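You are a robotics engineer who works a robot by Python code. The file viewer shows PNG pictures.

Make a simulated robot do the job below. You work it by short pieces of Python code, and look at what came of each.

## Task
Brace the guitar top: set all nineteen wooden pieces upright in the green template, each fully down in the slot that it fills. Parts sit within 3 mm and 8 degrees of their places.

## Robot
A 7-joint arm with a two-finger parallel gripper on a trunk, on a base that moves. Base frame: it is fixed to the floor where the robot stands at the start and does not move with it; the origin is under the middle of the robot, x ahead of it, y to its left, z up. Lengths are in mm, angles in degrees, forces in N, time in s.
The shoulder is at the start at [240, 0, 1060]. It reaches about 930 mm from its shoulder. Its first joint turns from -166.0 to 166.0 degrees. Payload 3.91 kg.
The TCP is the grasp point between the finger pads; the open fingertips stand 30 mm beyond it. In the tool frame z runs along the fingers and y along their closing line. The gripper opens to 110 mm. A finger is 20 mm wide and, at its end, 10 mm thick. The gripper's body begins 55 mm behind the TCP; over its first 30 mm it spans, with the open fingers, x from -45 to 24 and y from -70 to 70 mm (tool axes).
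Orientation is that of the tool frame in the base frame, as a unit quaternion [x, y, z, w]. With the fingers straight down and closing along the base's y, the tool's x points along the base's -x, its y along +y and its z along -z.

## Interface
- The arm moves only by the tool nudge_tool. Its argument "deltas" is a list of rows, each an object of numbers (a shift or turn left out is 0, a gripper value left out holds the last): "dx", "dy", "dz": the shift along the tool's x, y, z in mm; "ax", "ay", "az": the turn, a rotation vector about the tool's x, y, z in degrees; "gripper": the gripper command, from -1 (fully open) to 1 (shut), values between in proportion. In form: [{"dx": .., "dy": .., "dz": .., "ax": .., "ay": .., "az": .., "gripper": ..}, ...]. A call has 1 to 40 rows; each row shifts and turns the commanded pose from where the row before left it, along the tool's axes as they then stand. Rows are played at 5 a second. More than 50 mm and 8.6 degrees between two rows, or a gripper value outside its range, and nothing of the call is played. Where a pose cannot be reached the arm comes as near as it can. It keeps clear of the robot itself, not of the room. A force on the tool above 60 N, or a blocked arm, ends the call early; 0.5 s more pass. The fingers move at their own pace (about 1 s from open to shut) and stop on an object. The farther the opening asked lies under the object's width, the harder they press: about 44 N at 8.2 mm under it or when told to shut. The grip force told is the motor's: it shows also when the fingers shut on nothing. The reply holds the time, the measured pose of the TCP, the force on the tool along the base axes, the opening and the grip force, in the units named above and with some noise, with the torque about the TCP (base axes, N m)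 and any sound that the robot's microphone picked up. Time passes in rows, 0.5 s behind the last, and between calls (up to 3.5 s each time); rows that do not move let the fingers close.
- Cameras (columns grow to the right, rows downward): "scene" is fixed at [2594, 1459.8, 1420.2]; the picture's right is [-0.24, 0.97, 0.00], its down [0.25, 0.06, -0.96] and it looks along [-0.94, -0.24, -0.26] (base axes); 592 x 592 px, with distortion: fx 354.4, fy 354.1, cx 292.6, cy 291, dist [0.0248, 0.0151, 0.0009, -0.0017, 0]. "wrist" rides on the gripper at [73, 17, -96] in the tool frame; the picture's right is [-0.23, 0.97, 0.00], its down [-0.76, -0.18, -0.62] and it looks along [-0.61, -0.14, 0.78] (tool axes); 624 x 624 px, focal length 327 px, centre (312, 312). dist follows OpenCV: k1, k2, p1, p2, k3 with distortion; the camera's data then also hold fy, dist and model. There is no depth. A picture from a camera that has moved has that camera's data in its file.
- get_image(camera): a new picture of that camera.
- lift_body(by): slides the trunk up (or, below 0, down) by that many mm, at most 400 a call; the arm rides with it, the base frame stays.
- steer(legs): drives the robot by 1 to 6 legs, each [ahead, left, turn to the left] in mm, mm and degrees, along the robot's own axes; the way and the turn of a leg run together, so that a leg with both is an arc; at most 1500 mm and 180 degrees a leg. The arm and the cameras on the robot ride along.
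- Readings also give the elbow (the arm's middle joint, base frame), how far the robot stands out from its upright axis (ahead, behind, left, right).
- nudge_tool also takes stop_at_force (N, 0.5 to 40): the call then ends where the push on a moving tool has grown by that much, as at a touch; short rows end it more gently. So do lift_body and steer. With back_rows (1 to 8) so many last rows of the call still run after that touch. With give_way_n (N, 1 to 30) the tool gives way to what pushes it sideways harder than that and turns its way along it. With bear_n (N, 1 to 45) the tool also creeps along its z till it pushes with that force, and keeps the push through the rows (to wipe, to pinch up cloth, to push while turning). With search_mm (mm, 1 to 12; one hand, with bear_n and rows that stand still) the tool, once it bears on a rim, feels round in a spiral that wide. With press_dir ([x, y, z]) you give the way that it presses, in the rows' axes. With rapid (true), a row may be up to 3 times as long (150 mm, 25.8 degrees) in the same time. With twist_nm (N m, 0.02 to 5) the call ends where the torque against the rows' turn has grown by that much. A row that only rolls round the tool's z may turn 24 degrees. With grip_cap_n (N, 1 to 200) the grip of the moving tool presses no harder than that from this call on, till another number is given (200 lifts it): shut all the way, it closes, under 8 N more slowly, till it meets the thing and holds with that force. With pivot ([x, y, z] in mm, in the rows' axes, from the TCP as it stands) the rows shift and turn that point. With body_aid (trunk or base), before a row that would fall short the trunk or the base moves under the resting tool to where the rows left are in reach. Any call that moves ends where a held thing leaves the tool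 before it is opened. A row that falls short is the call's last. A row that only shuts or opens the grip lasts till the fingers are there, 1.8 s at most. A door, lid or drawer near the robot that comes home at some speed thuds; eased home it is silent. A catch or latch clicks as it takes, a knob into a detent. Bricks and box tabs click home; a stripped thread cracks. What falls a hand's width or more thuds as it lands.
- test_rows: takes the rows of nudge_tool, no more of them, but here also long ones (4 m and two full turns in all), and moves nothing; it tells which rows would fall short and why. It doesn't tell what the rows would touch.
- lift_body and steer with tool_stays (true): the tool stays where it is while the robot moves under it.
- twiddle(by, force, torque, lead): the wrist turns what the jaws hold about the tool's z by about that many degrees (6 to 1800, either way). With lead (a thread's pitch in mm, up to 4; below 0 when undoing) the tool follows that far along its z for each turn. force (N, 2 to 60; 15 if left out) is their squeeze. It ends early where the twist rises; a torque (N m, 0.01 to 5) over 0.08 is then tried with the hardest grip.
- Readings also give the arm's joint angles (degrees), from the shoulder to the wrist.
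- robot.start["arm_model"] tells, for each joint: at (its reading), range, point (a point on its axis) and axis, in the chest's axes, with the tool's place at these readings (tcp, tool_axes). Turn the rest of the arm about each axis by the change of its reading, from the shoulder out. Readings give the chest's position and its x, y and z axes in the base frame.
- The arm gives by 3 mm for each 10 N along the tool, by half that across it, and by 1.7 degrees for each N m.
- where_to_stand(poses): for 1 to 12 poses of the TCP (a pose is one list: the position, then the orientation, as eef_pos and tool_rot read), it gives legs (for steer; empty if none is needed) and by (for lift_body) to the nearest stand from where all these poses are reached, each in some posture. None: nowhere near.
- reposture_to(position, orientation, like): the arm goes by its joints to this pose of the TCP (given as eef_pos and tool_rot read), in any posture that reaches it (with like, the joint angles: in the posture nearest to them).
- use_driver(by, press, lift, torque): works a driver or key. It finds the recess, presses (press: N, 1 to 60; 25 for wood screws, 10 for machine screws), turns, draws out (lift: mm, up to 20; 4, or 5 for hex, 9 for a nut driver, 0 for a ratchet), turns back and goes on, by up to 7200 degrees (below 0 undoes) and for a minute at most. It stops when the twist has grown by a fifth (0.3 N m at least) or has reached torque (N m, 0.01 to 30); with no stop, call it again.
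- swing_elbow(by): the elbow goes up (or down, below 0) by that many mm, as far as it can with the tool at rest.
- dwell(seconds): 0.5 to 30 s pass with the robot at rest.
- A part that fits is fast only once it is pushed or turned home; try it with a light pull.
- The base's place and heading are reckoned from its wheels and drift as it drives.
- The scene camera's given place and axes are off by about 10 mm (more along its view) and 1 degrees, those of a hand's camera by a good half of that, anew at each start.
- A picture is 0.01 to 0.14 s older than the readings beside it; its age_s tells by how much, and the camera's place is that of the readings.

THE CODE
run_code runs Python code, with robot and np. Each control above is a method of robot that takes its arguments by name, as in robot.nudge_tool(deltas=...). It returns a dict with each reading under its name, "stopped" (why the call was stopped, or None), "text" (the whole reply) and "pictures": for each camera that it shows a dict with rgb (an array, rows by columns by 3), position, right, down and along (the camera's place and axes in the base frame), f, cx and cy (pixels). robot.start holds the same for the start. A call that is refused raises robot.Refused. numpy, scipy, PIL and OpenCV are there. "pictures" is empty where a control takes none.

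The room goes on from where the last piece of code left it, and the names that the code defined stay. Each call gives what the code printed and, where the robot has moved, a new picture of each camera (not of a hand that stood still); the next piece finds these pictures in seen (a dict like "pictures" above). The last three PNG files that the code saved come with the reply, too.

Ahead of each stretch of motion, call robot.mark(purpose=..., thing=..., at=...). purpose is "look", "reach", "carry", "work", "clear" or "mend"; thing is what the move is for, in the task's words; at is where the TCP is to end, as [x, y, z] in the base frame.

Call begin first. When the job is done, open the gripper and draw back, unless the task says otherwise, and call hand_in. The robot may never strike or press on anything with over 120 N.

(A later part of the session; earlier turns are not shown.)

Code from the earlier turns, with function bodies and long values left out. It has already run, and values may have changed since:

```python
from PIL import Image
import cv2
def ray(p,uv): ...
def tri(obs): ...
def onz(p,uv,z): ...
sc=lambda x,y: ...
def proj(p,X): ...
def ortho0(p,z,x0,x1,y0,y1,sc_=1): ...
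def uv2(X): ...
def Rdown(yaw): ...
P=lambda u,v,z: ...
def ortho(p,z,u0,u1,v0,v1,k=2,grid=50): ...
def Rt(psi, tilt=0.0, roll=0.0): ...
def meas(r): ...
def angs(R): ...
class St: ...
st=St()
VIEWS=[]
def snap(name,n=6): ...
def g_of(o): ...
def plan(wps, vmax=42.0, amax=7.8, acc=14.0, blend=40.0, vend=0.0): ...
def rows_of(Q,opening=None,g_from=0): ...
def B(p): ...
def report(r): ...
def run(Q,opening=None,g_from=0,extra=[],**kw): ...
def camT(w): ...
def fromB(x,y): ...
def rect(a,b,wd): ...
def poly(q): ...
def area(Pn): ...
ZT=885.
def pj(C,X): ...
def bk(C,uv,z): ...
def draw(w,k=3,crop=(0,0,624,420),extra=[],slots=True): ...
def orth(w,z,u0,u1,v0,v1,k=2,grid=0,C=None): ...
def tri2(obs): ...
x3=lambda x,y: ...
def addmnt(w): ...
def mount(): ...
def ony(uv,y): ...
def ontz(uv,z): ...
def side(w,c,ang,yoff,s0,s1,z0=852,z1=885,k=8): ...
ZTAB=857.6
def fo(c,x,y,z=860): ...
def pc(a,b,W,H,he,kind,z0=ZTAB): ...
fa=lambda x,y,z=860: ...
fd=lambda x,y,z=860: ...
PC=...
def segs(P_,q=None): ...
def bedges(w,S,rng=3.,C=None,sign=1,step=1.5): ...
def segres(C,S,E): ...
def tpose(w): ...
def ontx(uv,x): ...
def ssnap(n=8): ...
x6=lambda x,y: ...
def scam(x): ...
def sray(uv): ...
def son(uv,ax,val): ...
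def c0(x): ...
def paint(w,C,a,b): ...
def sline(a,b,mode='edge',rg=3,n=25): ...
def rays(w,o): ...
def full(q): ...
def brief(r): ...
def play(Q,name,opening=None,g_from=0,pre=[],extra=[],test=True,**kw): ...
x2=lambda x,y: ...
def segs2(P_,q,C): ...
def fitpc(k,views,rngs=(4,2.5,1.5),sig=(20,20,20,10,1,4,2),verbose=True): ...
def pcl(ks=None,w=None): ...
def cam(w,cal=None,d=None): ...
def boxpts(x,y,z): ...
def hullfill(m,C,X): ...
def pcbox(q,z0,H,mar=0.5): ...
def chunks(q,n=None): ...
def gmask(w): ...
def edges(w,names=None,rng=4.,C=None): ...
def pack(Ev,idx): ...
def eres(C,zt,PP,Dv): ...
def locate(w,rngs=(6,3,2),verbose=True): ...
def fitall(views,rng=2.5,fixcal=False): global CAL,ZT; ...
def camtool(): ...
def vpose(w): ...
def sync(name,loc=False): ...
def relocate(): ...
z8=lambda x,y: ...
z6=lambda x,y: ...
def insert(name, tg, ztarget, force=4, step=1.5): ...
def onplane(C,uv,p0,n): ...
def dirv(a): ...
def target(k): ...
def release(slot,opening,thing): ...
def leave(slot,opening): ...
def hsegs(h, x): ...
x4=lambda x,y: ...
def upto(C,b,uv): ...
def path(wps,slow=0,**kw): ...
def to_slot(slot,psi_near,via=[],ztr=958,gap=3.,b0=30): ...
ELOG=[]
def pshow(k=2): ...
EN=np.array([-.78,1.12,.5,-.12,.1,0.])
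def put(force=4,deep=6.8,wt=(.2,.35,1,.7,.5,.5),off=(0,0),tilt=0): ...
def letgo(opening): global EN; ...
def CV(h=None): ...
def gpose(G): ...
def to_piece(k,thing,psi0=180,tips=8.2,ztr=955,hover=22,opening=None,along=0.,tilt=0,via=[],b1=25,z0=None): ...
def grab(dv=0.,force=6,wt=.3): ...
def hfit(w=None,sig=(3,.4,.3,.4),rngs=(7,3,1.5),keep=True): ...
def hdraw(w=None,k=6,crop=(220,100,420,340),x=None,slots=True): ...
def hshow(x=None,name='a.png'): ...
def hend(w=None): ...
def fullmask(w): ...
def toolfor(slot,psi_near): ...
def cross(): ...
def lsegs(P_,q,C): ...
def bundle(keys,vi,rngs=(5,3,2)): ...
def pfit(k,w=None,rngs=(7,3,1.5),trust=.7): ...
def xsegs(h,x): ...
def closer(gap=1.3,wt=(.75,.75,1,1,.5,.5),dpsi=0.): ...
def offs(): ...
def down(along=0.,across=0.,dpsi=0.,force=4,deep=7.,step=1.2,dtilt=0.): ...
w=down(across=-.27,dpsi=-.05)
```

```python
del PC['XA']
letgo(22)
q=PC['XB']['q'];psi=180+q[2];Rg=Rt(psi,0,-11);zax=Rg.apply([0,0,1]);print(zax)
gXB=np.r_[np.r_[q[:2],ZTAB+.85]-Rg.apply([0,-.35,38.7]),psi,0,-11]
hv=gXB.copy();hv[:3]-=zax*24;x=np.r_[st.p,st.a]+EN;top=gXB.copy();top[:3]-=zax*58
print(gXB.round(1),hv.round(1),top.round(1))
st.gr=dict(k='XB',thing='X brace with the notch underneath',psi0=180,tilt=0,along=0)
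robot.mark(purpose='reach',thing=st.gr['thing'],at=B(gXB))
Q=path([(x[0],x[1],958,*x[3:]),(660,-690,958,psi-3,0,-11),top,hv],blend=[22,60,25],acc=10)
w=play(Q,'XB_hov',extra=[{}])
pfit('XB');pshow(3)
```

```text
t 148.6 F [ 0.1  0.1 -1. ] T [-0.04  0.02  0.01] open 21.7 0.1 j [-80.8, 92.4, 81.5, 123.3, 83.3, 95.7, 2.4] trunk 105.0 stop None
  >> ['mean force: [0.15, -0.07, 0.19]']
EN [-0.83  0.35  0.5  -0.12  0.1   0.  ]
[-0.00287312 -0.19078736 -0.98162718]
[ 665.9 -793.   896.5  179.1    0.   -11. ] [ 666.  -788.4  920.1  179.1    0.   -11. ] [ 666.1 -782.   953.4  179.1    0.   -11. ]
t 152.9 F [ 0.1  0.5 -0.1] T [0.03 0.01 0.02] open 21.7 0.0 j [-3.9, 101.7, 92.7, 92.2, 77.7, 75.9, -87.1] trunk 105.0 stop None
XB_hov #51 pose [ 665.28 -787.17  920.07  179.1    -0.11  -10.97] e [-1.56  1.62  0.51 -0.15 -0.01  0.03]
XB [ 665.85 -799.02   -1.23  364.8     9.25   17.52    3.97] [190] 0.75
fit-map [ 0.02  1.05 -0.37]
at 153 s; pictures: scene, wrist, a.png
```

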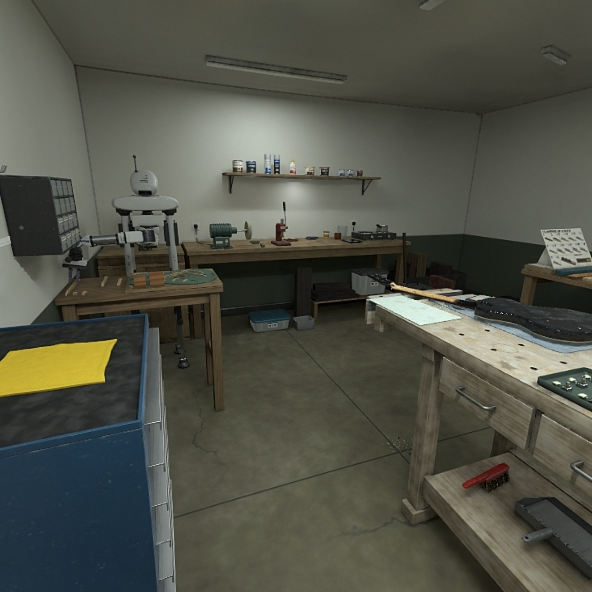

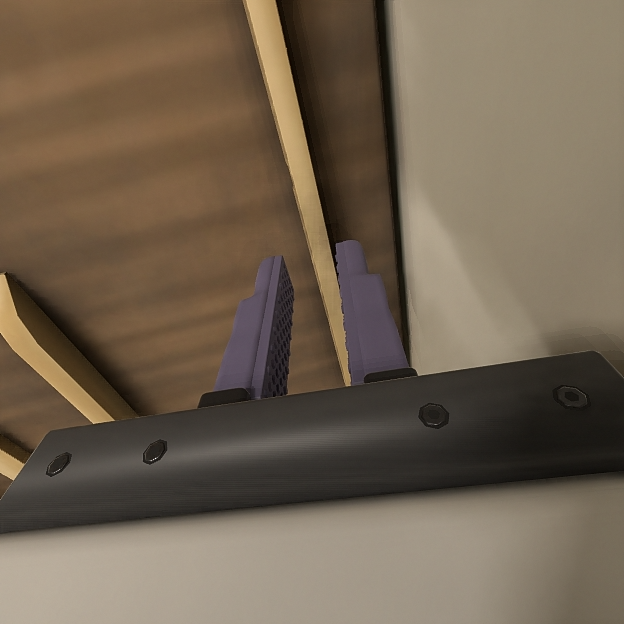

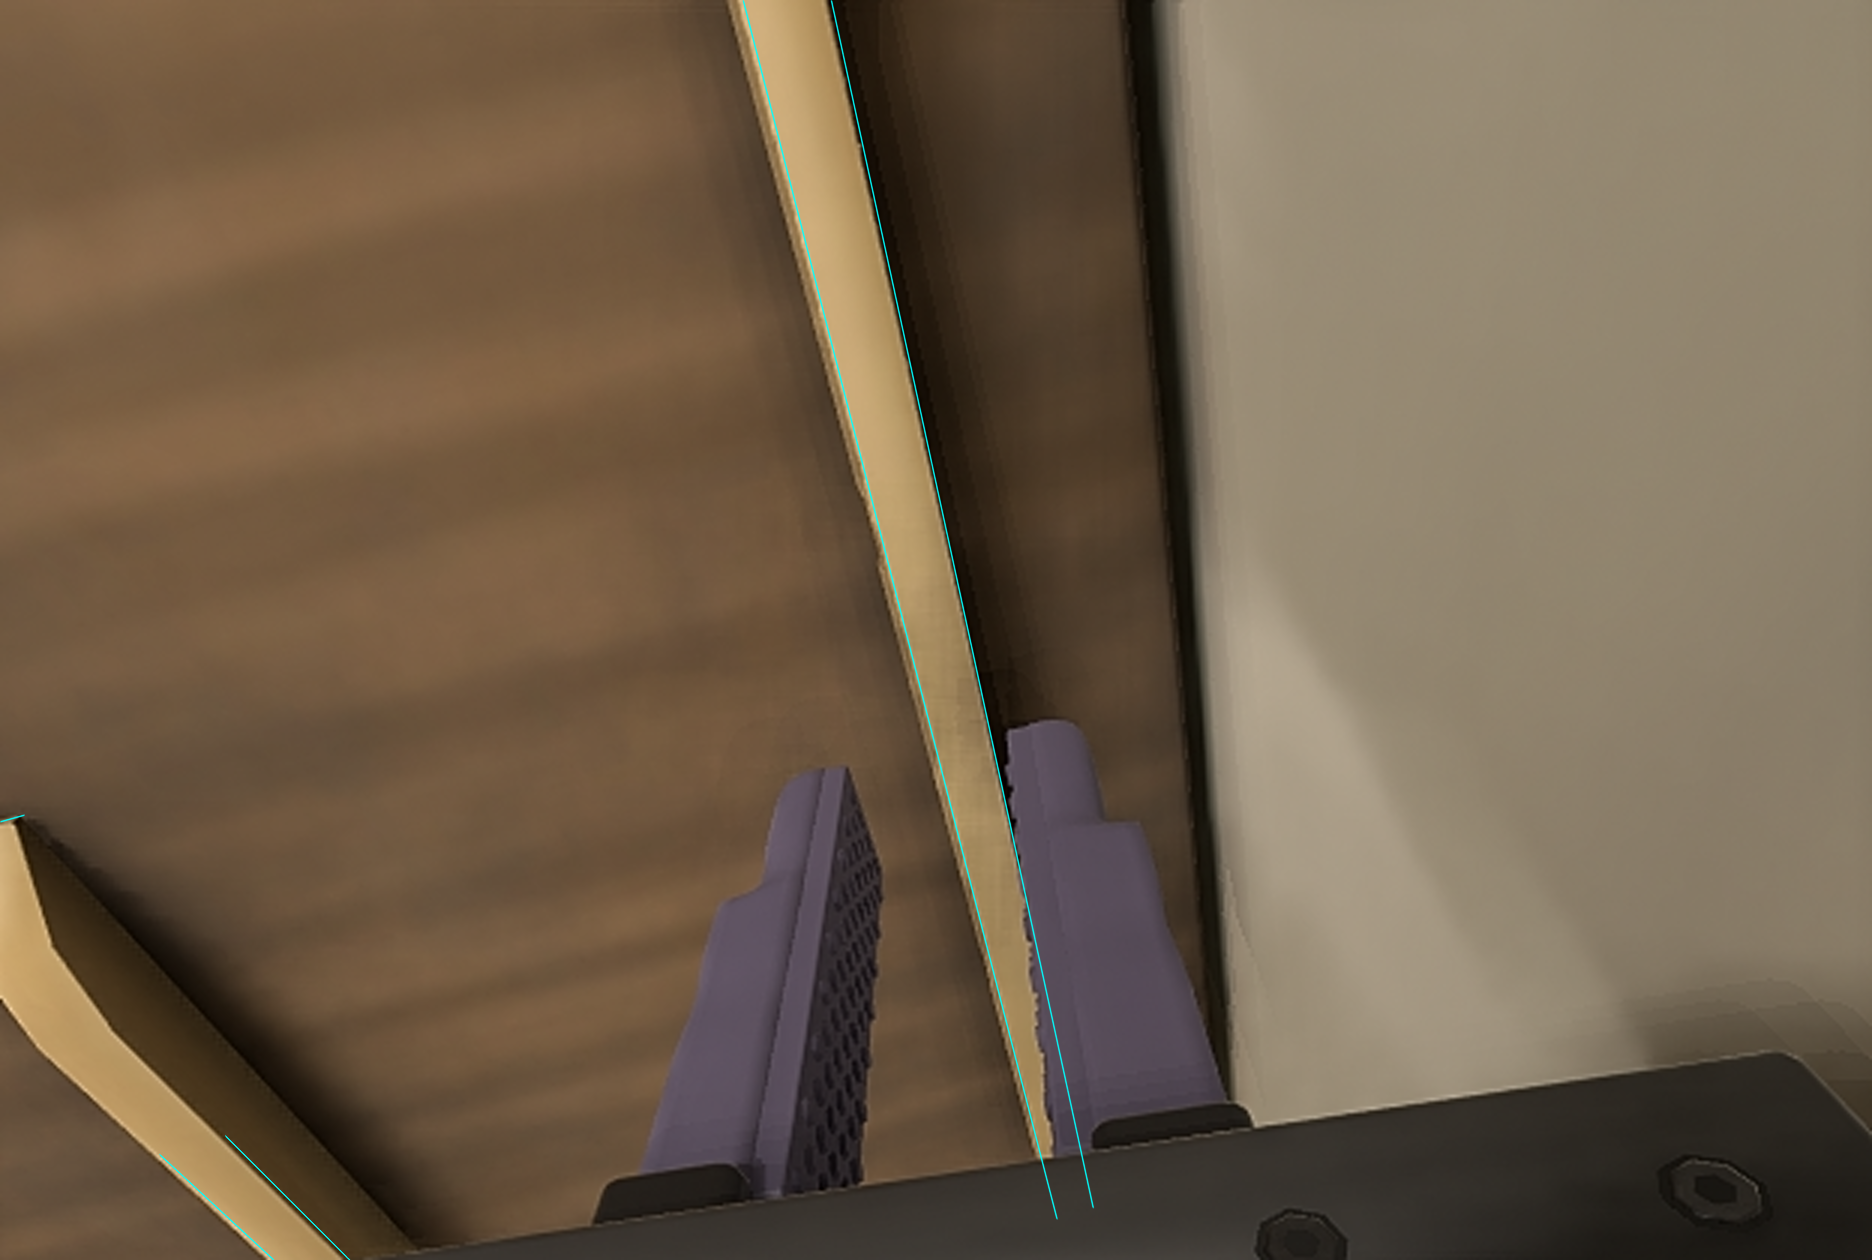

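```python
PC['XB']['q'][:3]=[665.83,-800.0,-.86]
robot.mark(purpose='reach',thing=st.gr['thing'],at=B(gXB))
c=gXB-(EN*.7+st.e*.3);c0=np.r_[st.p,st.a];Q=np.array([c0+(c-c0)*t for t in np.linspace(0,1,6)[1:]])
w=play(Q,'XB_grip',extra=[{},{'gripper':1}],stop_at_force=6)
st.zb=38.7;st.held=dict(k='XB',dx=0.,dy=-.35,dpsi=0.,L=364.8,W=8.9,H=17.5,he=4.5,zb=38.7,kind='long',sf=xsegs,dx0=0.)
x=hfit(sig=(.01,.4,.3,1));hshow(x)
```

```text
t 155.0 F [ 0.2 -0.1  1. ] T [-0.01 -0.   -0.01] open 7.6 43.9 j [-2.9, 100.1, 94.5, 91.7, 79.4, 74.2, -87.3] trunk 105.0 stop None
  >> ['mean force: [0.32, -0.03, 0.18]']
XB_grip #52 pose [ 666.27 -792.76  897.45  179.05   -0.1   -10.97] e [-0.72  1.    1.45 -0.21 -0.03  0.04]
held [-0.   -0.65 -0.11 41.65] [34 33 35 38] 0.17
at 155 s; pictures: scene, wrist, a.png
```

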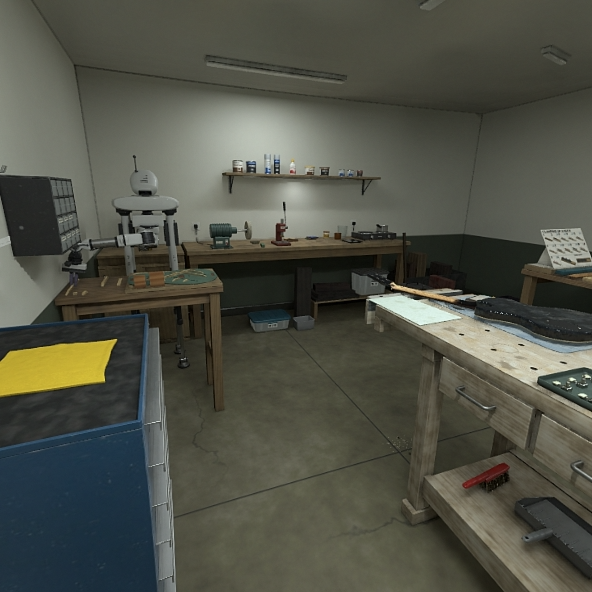

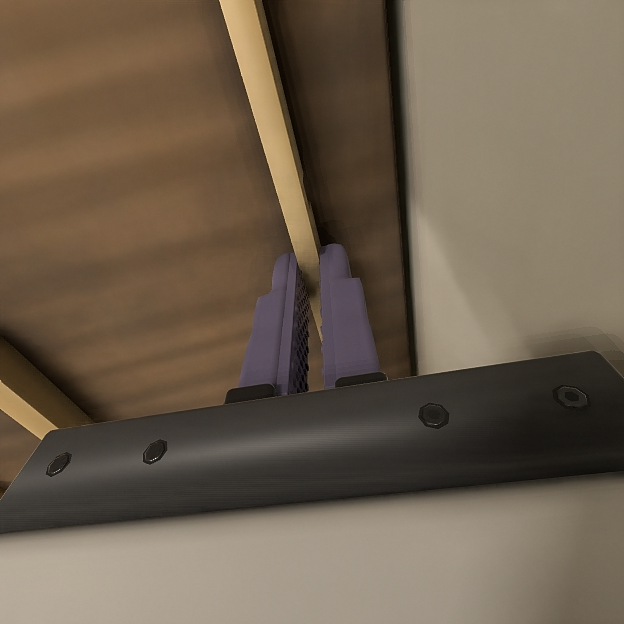

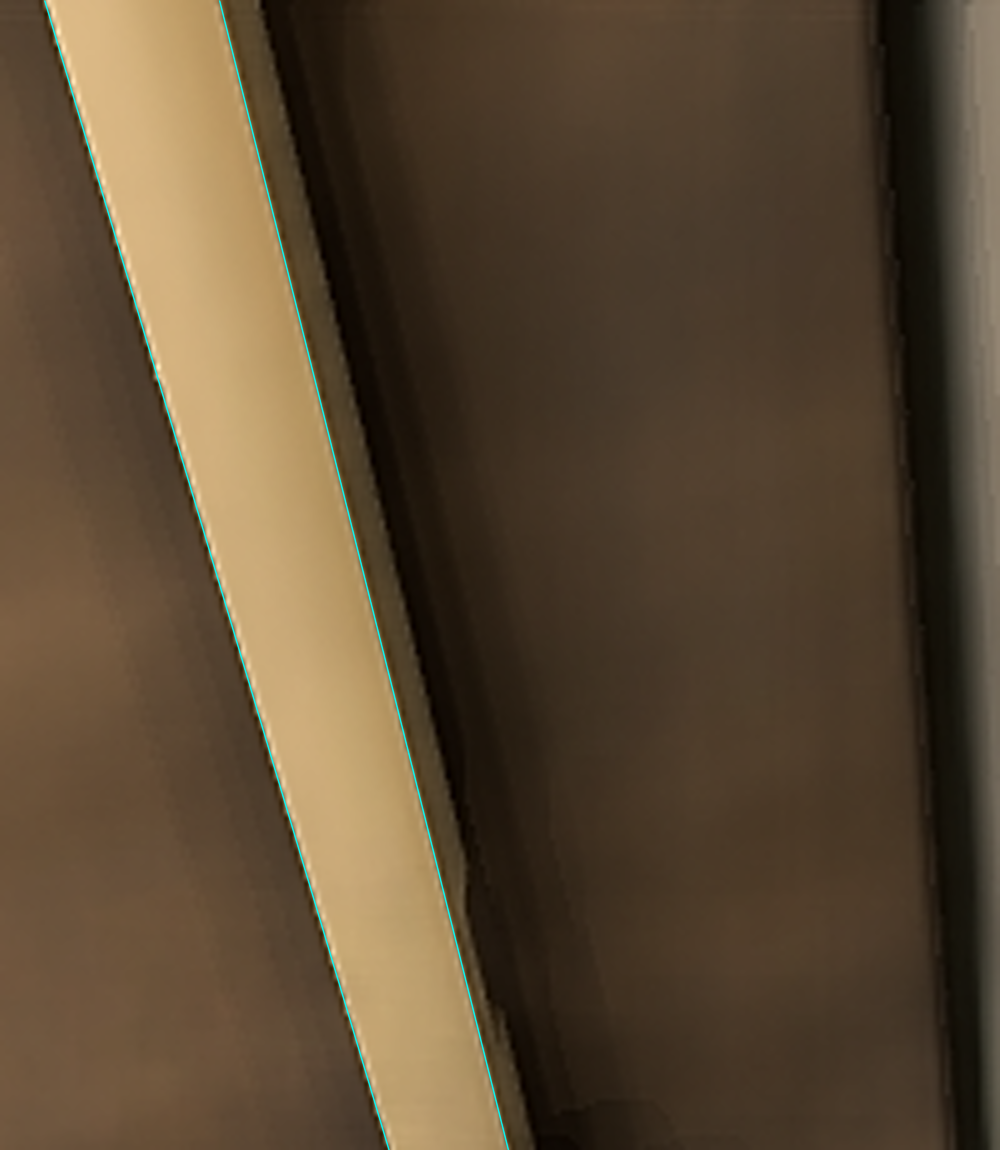

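```python
st.zb=st.held['zb']=39.3;x=hfit(sig=(.01,.4,.3,.01))
def hside(w,s0=10,s1=60,y0=2,y1=8,k=24,gain=2.2):
    h=st.held;Y,S=np.meshgrid(y0+np.arange(int((y1-y0)*k*2))/k/2,s0+np.arange(int((s1-s0)*k))/k,indexing='ij')
    uv=pj(CV(),np.stack([S,Y+h['dy']+S*np.radians(h['dpsi']),np.full_like(S,h['zb'])],-1)).astype(np.float32)
    im=np.clip(cv2.remap(w['rgb'],uv[...,0],uv[...,1],cv2.INTER_CUBIC).astype(float)*gain,0,255).astype(np.uint8)
    for s_ in range(int(s0),int(s1),2):
        x=int((s_-s0)*k);cv2.line(im,(x,im.shape[0]-10),(x,im.shape[0]),(255,255,0),1);cv2.putText(im,str(s_),(x-8,im.shape[0]-14),0,0.4,(255,255,0))
    return im
wg=snap('XB_grip2',24);VIEWS.pop()
Image.fromarray(hside(wg,16,56,1,7,k=30)).save('a.png')
qb=PC['XB']['q'];VIEWS[51]['d']=np.array([0,-.6,0,0,0,0])
def gside(w,k=30):
    V_,S=np.meshgrid(8-np.arange(6*k*2)/k/2,16+np.arange(40*k)/k,indexing='ij');X=np.r_[qb[:2],ZTAB]+S[...,None]*np.r_[dirv(qb[2]),0]+V_[...,None]*np.r_[dirv(qb[2]+90),0]
    uv=pj(cam(w),X).astype(np.float32);im=cv2.remap(w['rgb'],uv[...,0],uv[...,1],cv2.INTER_CUBIC)
    for s_ in range(16,56,2):
        x=int((s_-16)*k);cv2.line(im,(x,0),(x,10),(255,255,0),1);cv2.putText(im,str(s_),(x-8,24),0,0.4,(255,255,0))
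    return im
Image.fromarray(np.vstack([gside(VIEWS[51]),side(VIEWS[46],qb[:2],qb[2],4.45,16,56,855,872,k=30),side(VIEWS[47],qb[:2],qb[2],4.45,16,56,855,872,k=30)])).save('b.png')
```

```text
held [-0.   -0.33 -0.08 39.3 ] [34 34 36 38] 0.42
at 155 s; pictures: a.png, b.png
```

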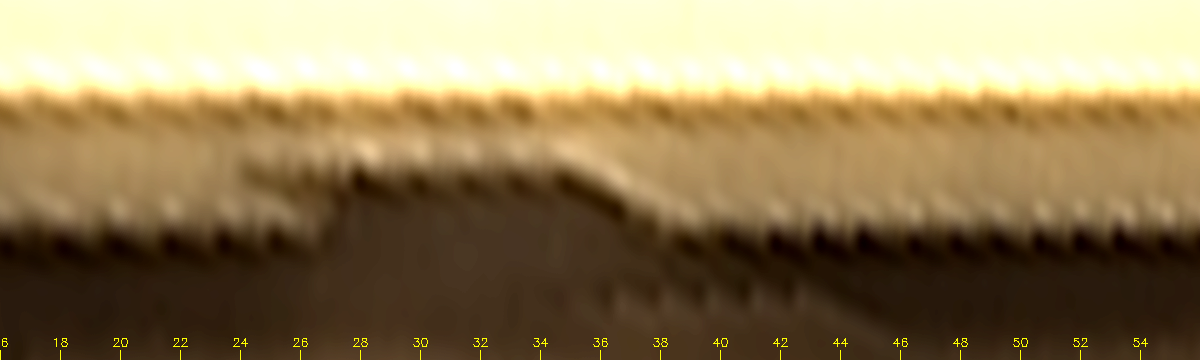

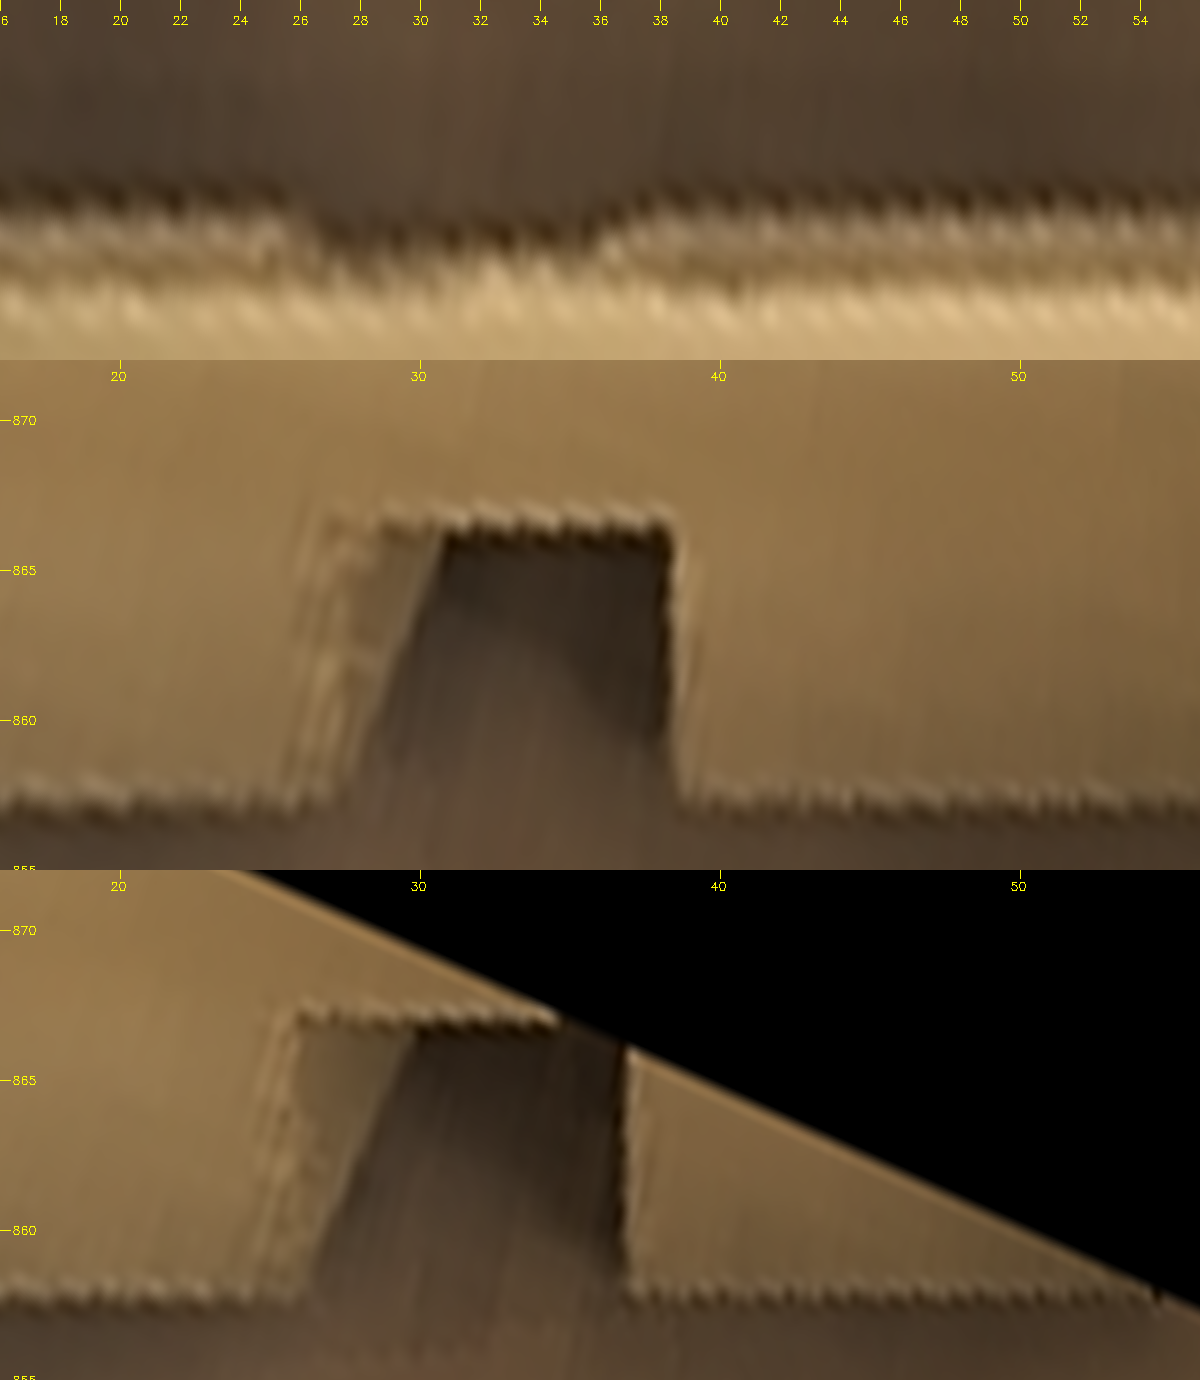

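```python
st.held.update(dx=0.,dy=-.35,dpsi=-.06)
tg=toolfor('X1',44);tg[2]=ZT+14+st.zb;st.sl=('X1',44)
robot.mark(purpose='carry',thing=st.gr['thing'],at=B((tg[0],tg[1],ZT-5+st.zb)))
top=gXB.copy();top[:3]-=zax*68
Q=path([top,(tg[0],tg[1],966,*tg[3:]),tg],blend=[28,18],acc=10,slow=2)
rows=rows_of(Q);print(len(rows),robot.test_rows(deltas=rows)['text'])
en=np.array([[q[:3]+Rt(*q[3:]).apply([s_*182.4,0,39]) for s_ in(1,-1)] for q in Q]);print(en.reshape(-1,6).round()[::2])
```

```text
25 every row is in reach
[[ 849. -802.  864.  484. -797.  865.]
 [ 849. -793.  907.  484. -787.  908.]
 [ 845. -779.  924.  492. -690.  925.]
 [ 829. -764.  924.  513. -583.  925.]
 [ 802. -741.  925.  546. -482.  925.]
 [ 767. -709.  925.  588. -391.  926.]
 [ 725. -666.  925.  638. -312.  926.]
 [ 680. -610.  925.  692. -246.  926.]
 [ 637. -542.  926.  745. -193.  926.]
 [ 597. -461.  926.  794. -154.  927.]
 [ 571. -392.  923.  827. -132.  924.]
 [ 568. -385.  901.  830. -130.  901.]
 [ 568. -385.  897.  830. -130.  897.]]
at 155 s; pictures: scene, wrist
```

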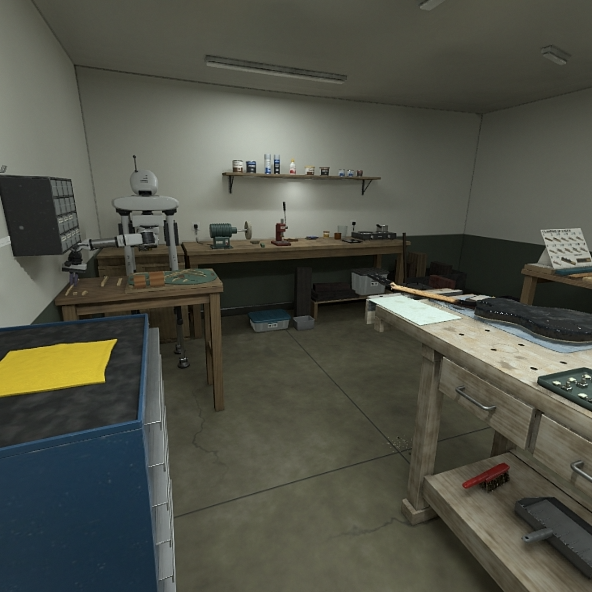

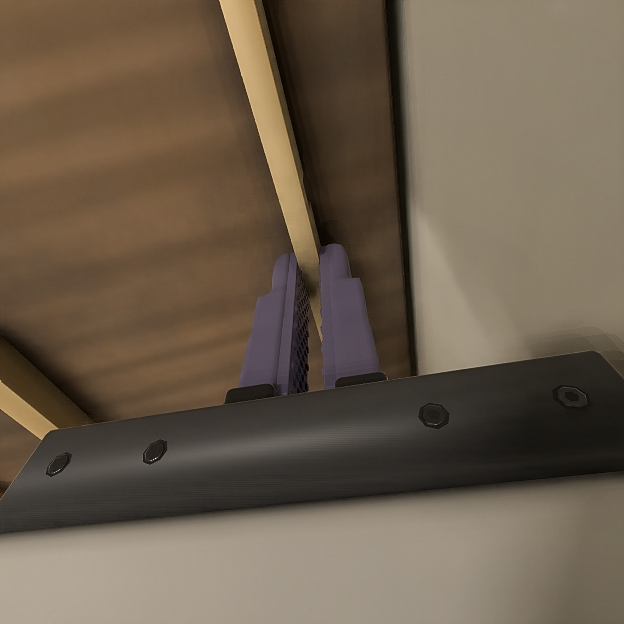

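```python
print(len(rows), Q[0], Q[-1])
r=robot.nudge_tool(deltas=rows);st.r=r;st.p=Q[-1][:3].copy();st.a=Q[-1][3:].copy();st.R=Rt(*st.a);brief(r);w=sync('X1_hov',loc=True)
import inspect
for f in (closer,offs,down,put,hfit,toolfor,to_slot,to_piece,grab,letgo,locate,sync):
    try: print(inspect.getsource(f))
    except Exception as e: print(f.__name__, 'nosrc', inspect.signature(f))
```

```text
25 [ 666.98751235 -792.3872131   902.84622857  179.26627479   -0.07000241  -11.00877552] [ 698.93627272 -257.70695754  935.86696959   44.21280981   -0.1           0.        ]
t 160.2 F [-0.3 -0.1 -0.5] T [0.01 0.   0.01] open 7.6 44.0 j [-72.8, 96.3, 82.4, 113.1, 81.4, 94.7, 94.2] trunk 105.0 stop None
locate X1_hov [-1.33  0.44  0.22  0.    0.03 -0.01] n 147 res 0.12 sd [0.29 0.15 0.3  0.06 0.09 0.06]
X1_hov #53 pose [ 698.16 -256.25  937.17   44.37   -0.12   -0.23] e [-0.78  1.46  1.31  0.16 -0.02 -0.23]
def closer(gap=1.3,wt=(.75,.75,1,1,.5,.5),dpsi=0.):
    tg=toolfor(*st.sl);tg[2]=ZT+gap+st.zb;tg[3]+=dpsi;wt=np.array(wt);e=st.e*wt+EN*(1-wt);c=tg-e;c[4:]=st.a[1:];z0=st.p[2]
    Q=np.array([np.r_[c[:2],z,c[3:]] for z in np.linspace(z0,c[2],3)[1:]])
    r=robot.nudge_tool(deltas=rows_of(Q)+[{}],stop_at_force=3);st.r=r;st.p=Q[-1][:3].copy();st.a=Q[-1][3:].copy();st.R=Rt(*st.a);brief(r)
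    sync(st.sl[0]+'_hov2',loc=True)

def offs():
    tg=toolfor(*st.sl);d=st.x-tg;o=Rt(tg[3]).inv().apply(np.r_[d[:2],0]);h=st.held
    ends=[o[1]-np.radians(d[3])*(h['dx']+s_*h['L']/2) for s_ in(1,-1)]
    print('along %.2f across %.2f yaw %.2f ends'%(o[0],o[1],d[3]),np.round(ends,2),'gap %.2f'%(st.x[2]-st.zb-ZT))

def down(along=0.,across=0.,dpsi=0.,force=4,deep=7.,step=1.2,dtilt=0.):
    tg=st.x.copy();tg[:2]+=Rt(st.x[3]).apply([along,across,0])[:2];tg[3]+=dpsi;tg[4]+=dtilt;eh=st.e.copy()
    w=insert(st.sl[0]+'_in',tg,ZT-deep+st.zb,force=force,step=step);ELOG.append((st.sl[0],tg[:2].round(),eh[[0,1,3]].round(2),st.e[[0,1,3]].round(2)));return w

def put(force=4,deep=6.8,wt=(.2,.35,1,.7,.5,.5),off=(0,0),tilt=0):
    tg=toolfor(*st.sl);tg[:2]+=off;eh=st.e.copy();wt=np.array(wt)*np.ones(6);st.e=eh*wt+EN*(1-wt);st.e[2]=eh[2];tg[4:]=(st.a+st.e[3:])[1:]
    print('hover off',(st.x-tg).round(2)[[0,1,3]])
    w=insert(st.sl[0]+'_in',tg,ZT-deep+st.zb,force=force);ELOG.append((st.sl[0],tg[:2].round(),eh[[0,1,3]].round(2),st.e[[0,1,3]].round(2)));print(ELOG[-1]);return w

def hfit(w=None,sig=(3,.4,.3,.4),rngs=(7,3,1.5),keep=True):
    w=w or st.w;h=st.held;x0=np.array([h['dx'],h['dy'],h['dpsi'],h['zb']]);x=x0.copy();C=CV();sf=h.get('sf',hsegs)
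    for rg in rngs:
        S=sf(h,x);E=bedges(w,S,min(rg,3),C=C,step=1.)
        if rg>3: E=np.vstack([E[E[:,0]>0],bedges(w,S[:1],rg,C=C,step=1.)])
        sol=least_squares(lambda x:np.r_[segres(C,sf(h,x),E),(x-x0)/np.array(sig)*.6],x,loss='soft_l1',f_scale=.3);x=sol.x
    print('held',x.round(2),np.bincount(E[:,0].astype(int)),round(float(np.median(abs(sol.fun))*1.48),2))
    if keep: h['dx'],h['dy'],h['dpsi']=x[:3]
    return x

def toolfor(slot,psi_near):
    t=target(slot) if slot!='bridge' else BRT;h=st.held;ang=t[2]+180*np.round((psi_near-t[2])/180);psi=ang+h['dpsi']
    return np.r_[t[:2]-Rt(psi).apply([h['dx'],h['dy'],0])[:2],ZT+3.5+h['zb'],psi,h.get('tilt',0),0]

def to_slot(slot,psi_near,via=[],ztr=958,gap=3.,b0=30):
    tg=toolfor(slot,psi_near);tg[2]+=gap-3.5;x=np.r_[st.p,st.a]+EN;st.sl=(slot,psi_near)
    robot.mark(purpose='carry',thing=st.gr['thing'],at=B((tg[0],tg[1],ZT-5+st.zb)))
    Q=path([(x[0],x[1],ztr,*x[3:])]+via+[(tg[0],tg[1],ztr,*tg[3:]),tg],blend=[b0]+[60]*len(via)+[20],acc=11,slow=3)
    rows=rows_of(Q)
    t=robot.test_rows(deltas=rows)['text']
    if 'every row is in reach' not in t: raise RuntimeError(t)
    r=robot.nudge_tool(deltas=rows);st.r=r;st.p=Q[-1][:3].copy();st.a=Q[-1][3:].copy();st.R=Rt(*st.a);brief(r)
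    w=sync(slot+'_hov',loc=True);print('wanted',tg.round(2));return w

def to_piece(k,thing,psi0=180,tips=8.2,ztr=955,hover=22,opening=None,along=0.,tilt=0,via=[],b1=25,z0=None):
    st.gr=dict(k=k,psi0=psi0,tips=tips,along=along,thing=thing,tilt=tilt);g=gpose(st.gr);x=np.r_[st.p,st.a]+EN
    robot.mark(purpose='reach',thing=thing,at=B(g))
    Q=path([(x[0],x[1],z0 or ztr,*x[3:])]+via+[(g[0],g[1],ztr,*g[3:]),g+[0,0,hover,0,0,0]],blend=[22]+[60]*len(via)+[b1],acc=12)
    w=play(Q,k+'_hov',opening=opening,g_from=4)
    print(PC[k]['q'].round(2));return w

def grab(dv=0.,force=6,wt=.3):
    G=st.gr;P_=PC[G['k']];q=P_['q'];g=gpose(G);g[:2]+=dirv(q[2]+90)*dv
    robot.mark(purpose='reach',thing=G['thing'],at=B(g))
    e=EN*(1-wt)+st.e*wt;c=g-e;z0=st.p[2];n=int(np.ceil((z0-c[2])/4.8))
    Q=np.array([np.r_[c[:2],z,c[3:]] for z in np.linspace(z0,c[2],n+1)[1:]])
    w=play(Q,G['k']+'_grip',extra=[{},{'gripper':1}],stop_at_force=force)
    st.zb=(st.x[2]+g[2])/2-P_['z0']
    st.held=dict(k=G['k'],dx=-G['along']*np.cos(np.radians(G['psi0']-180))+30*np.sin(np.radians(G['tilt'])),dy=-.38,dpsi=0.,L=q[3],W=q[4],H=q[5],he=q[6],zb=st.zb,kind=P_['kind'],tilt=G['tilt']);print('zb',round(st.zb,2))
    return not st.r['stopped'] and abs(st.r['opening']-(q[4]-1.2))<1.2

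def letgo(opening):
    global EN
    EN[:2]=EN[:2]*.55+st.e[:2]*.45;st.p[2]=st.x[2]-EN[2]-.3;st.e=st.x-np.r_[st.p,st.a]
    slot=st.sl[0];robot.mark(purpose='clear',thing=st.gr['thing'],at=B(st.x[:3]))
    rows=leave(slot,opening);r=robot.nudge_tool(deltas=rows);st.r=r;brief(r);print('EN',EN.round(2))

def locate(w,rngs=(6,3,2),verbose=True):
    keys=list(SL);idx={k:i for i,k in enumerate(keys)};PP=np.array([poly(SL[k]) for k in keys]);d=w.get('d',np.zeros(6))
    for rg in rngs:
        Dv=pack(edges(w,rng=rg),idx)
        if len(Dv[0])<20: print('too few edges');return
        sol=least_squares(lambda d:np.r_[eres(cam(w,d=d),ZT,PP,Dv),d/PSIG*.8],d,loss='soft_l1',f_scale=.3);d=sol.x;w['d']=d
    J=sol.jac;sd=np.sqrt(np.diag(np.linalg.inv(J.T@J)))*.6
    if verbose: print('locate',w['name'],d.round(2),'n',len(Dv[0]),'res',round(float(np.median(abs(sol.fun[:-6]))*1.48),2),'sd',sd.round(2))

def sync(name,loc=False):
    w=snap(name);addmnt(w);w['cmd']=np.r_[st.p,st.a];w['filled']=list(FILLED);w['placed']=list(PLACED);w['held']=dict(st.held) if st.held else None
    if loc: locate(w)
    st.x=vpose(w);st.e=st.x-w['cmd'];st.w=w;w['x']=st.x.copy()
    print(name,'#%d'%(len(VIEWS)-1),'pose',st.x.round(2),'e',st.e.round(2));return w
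at 160 s; pictures: scene, wrist
```

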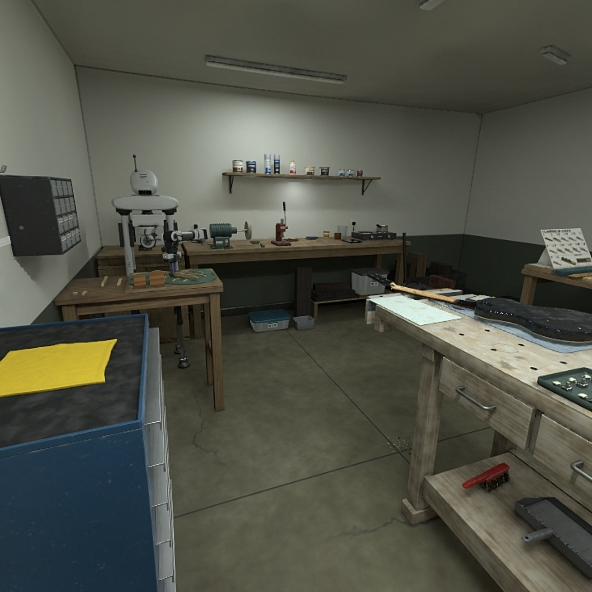

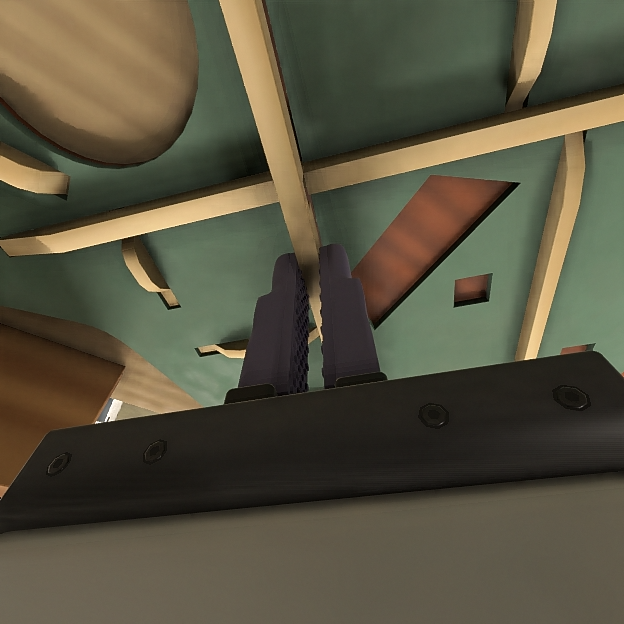

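```python
print(st.held)
x=hfit(sig=(.01,.4,.3,.01),keep=False)
offs()
hshow()
```

```text
{'k': 'XB', 'dx': 0.0, 'dy': -0.35, 'dpsi': -0.06, 'L': 364.8, 'W': 8.9, 'H': 17.5, 'he': 4.5, 'zb': 39.3, 'kind': 'long', 'sf': <function xsegs at 0x7f67ad011080>, 'dx0': 0.0}
held [ 0.   -0.23 -0.15 39.3 ] [22 32 36 38] 0.45
along -0.82 across 0.76 yaw 0.28 ends [-0.13  1.65] gap 14.81
at 160 s; pictures: a.png
```

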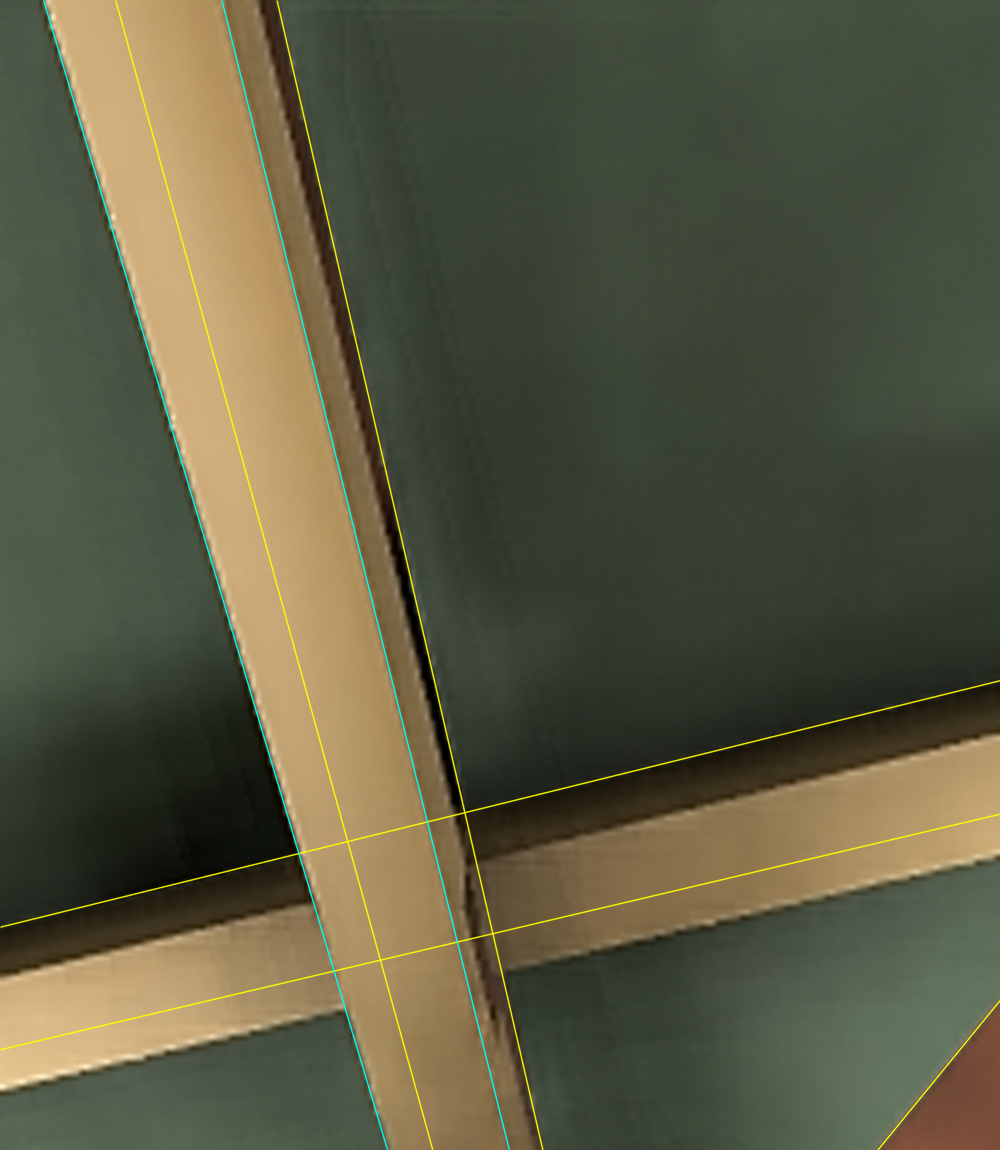

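```python
st.held['dy']=-.3;st.held['dpsi']=-.1
closer(gap=3.5,wt=(.8,.8,1,.9,.5,.5))
x=hfit(sig=(.01,.4,.3,.01),keep=False);offs();hshow()
```

```text
t 161.1 F [ 0.2 -0.   0.2] T [-0.02  0.   -0.01] open 7.6 44.4 j [-72.6, 95.6, 83.6, 113.5, 82.5, 93.9, 94.3] trunk 105.0 stop None
locate X1_hov2 [-0.15 -0.21 -0.65 -0.03  0.04 -0.03] n 133 res 0.12 sd [0.29 0.21 0.37 0.1  0.09 0.07]
X1_hov2 #54 pose [ 698.23 -258.42  926.15   43.88   -0.15   -0.23] e [-0.7   0.21  1.59 -0.04 -0.05 -0.23]
held [ 0.   -0.23 -0.15 39.3 ] [32 34 36 38] 0.37
along 0.65 across -0.80 yaw -0.17 ends [-0.25 -1.35] gap 3.78
at 161 s; pictures: scene, wrist, a.png
```

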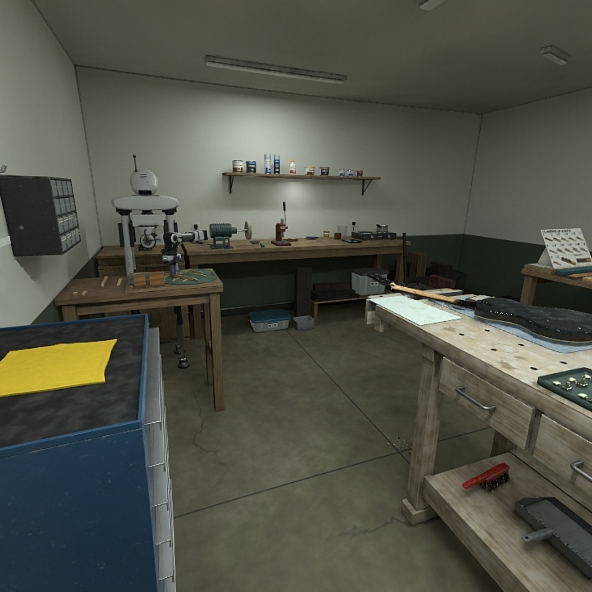

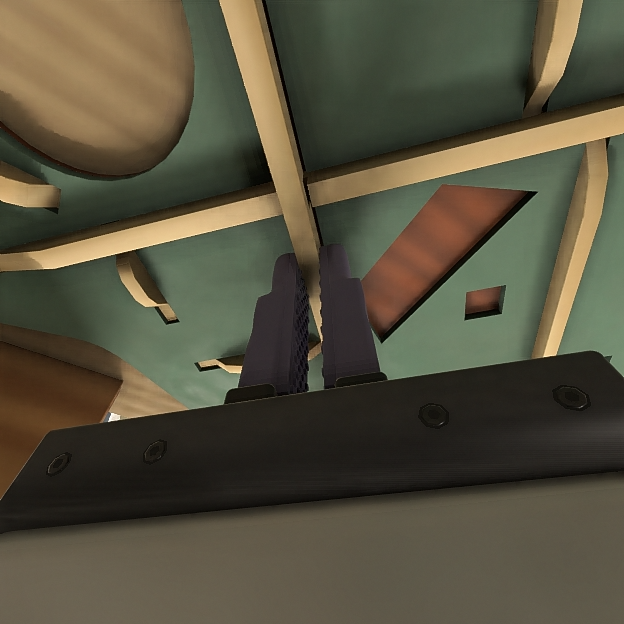

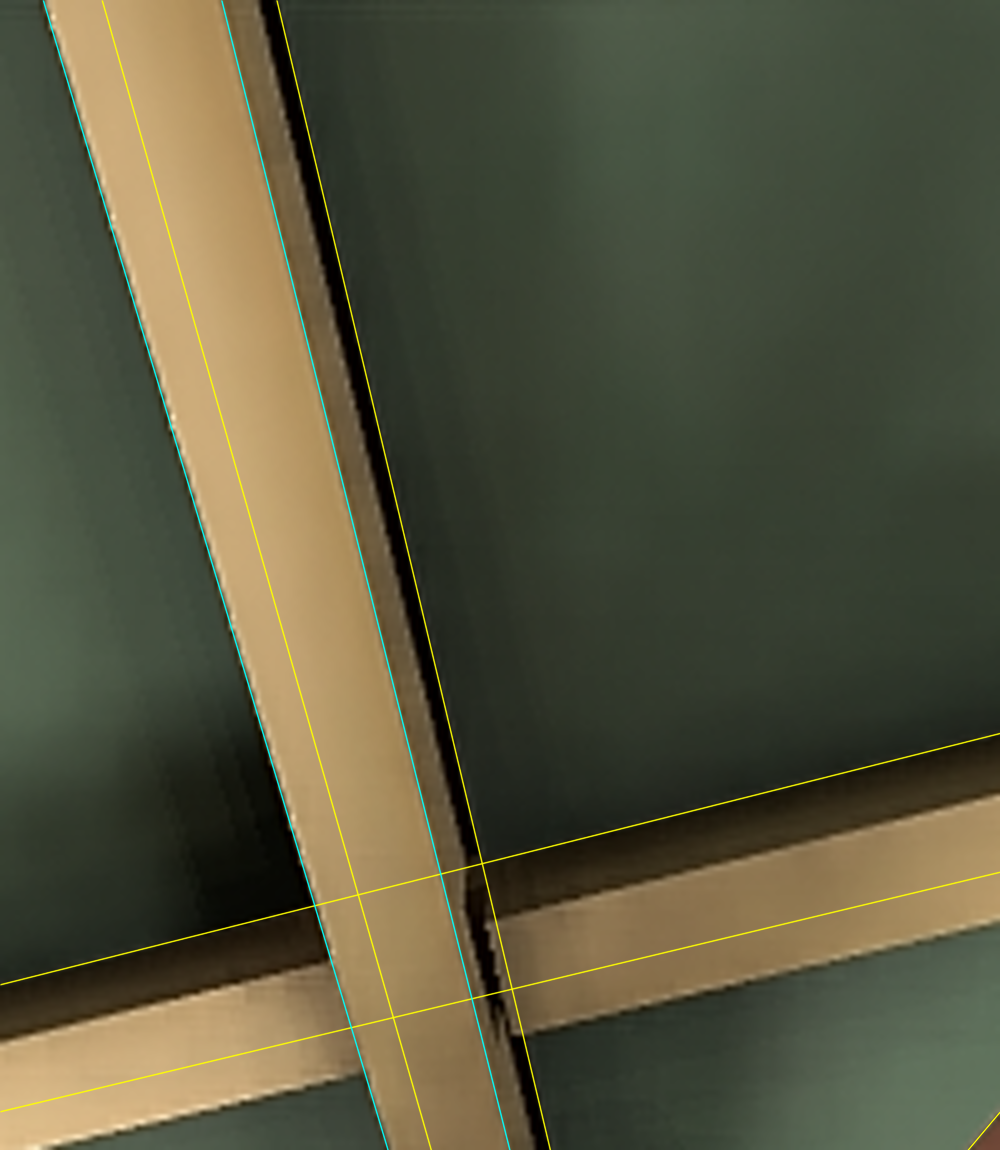

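```python
w=down(along=-.6,across=.75,dpsi=.12,force=4,deep=7.,step=1.0)
x=hfit(sig=(.01,.4,.3,.01),keep=False);offs();hshow()
```

```text
t 162.9 F [-0.6  0.3  0.9] T [-0.07  0.05  0.01] open 7.6 44.1 j [-72.8, 95.3, 83.8, 113.5, 82.6, 93.7, 94.5] trunk 102.0 stop stopped in row 6: the force on the tool changed by as much as was asked; the commanded pose now lies on the row's line, as far along as the tool got
  >> ["stopped in row 6: the force on the tool changed by as much as was asked; the commanded pose now lies on the row's line, as far along as the tool got"]
locate X1_in [-0.08  0.62 -0.    0.01  0.03 -0.02] n 131 res 0.11 sd [0.24 0.18 0.27 0.07 0.08 0.06]
X1_in #55 pose [ 697.65 -256.73  923.41   43.91    0.08   -0.19] e [-1.19  0.94  9.63 -0.13  0.18 -0.19]
bottom of piece below template top: -1.04 off target [-0.5   0.73 -0.09]
held [ 0.   -0.24 -0.1  39.3 ] [33 34 35 38] 0.27
along -0.11 across 0.82 yaw -0.14 ends [1.27 0.36] gap 1.04
at 163 s; pictures: scene, wrist, a.png
```

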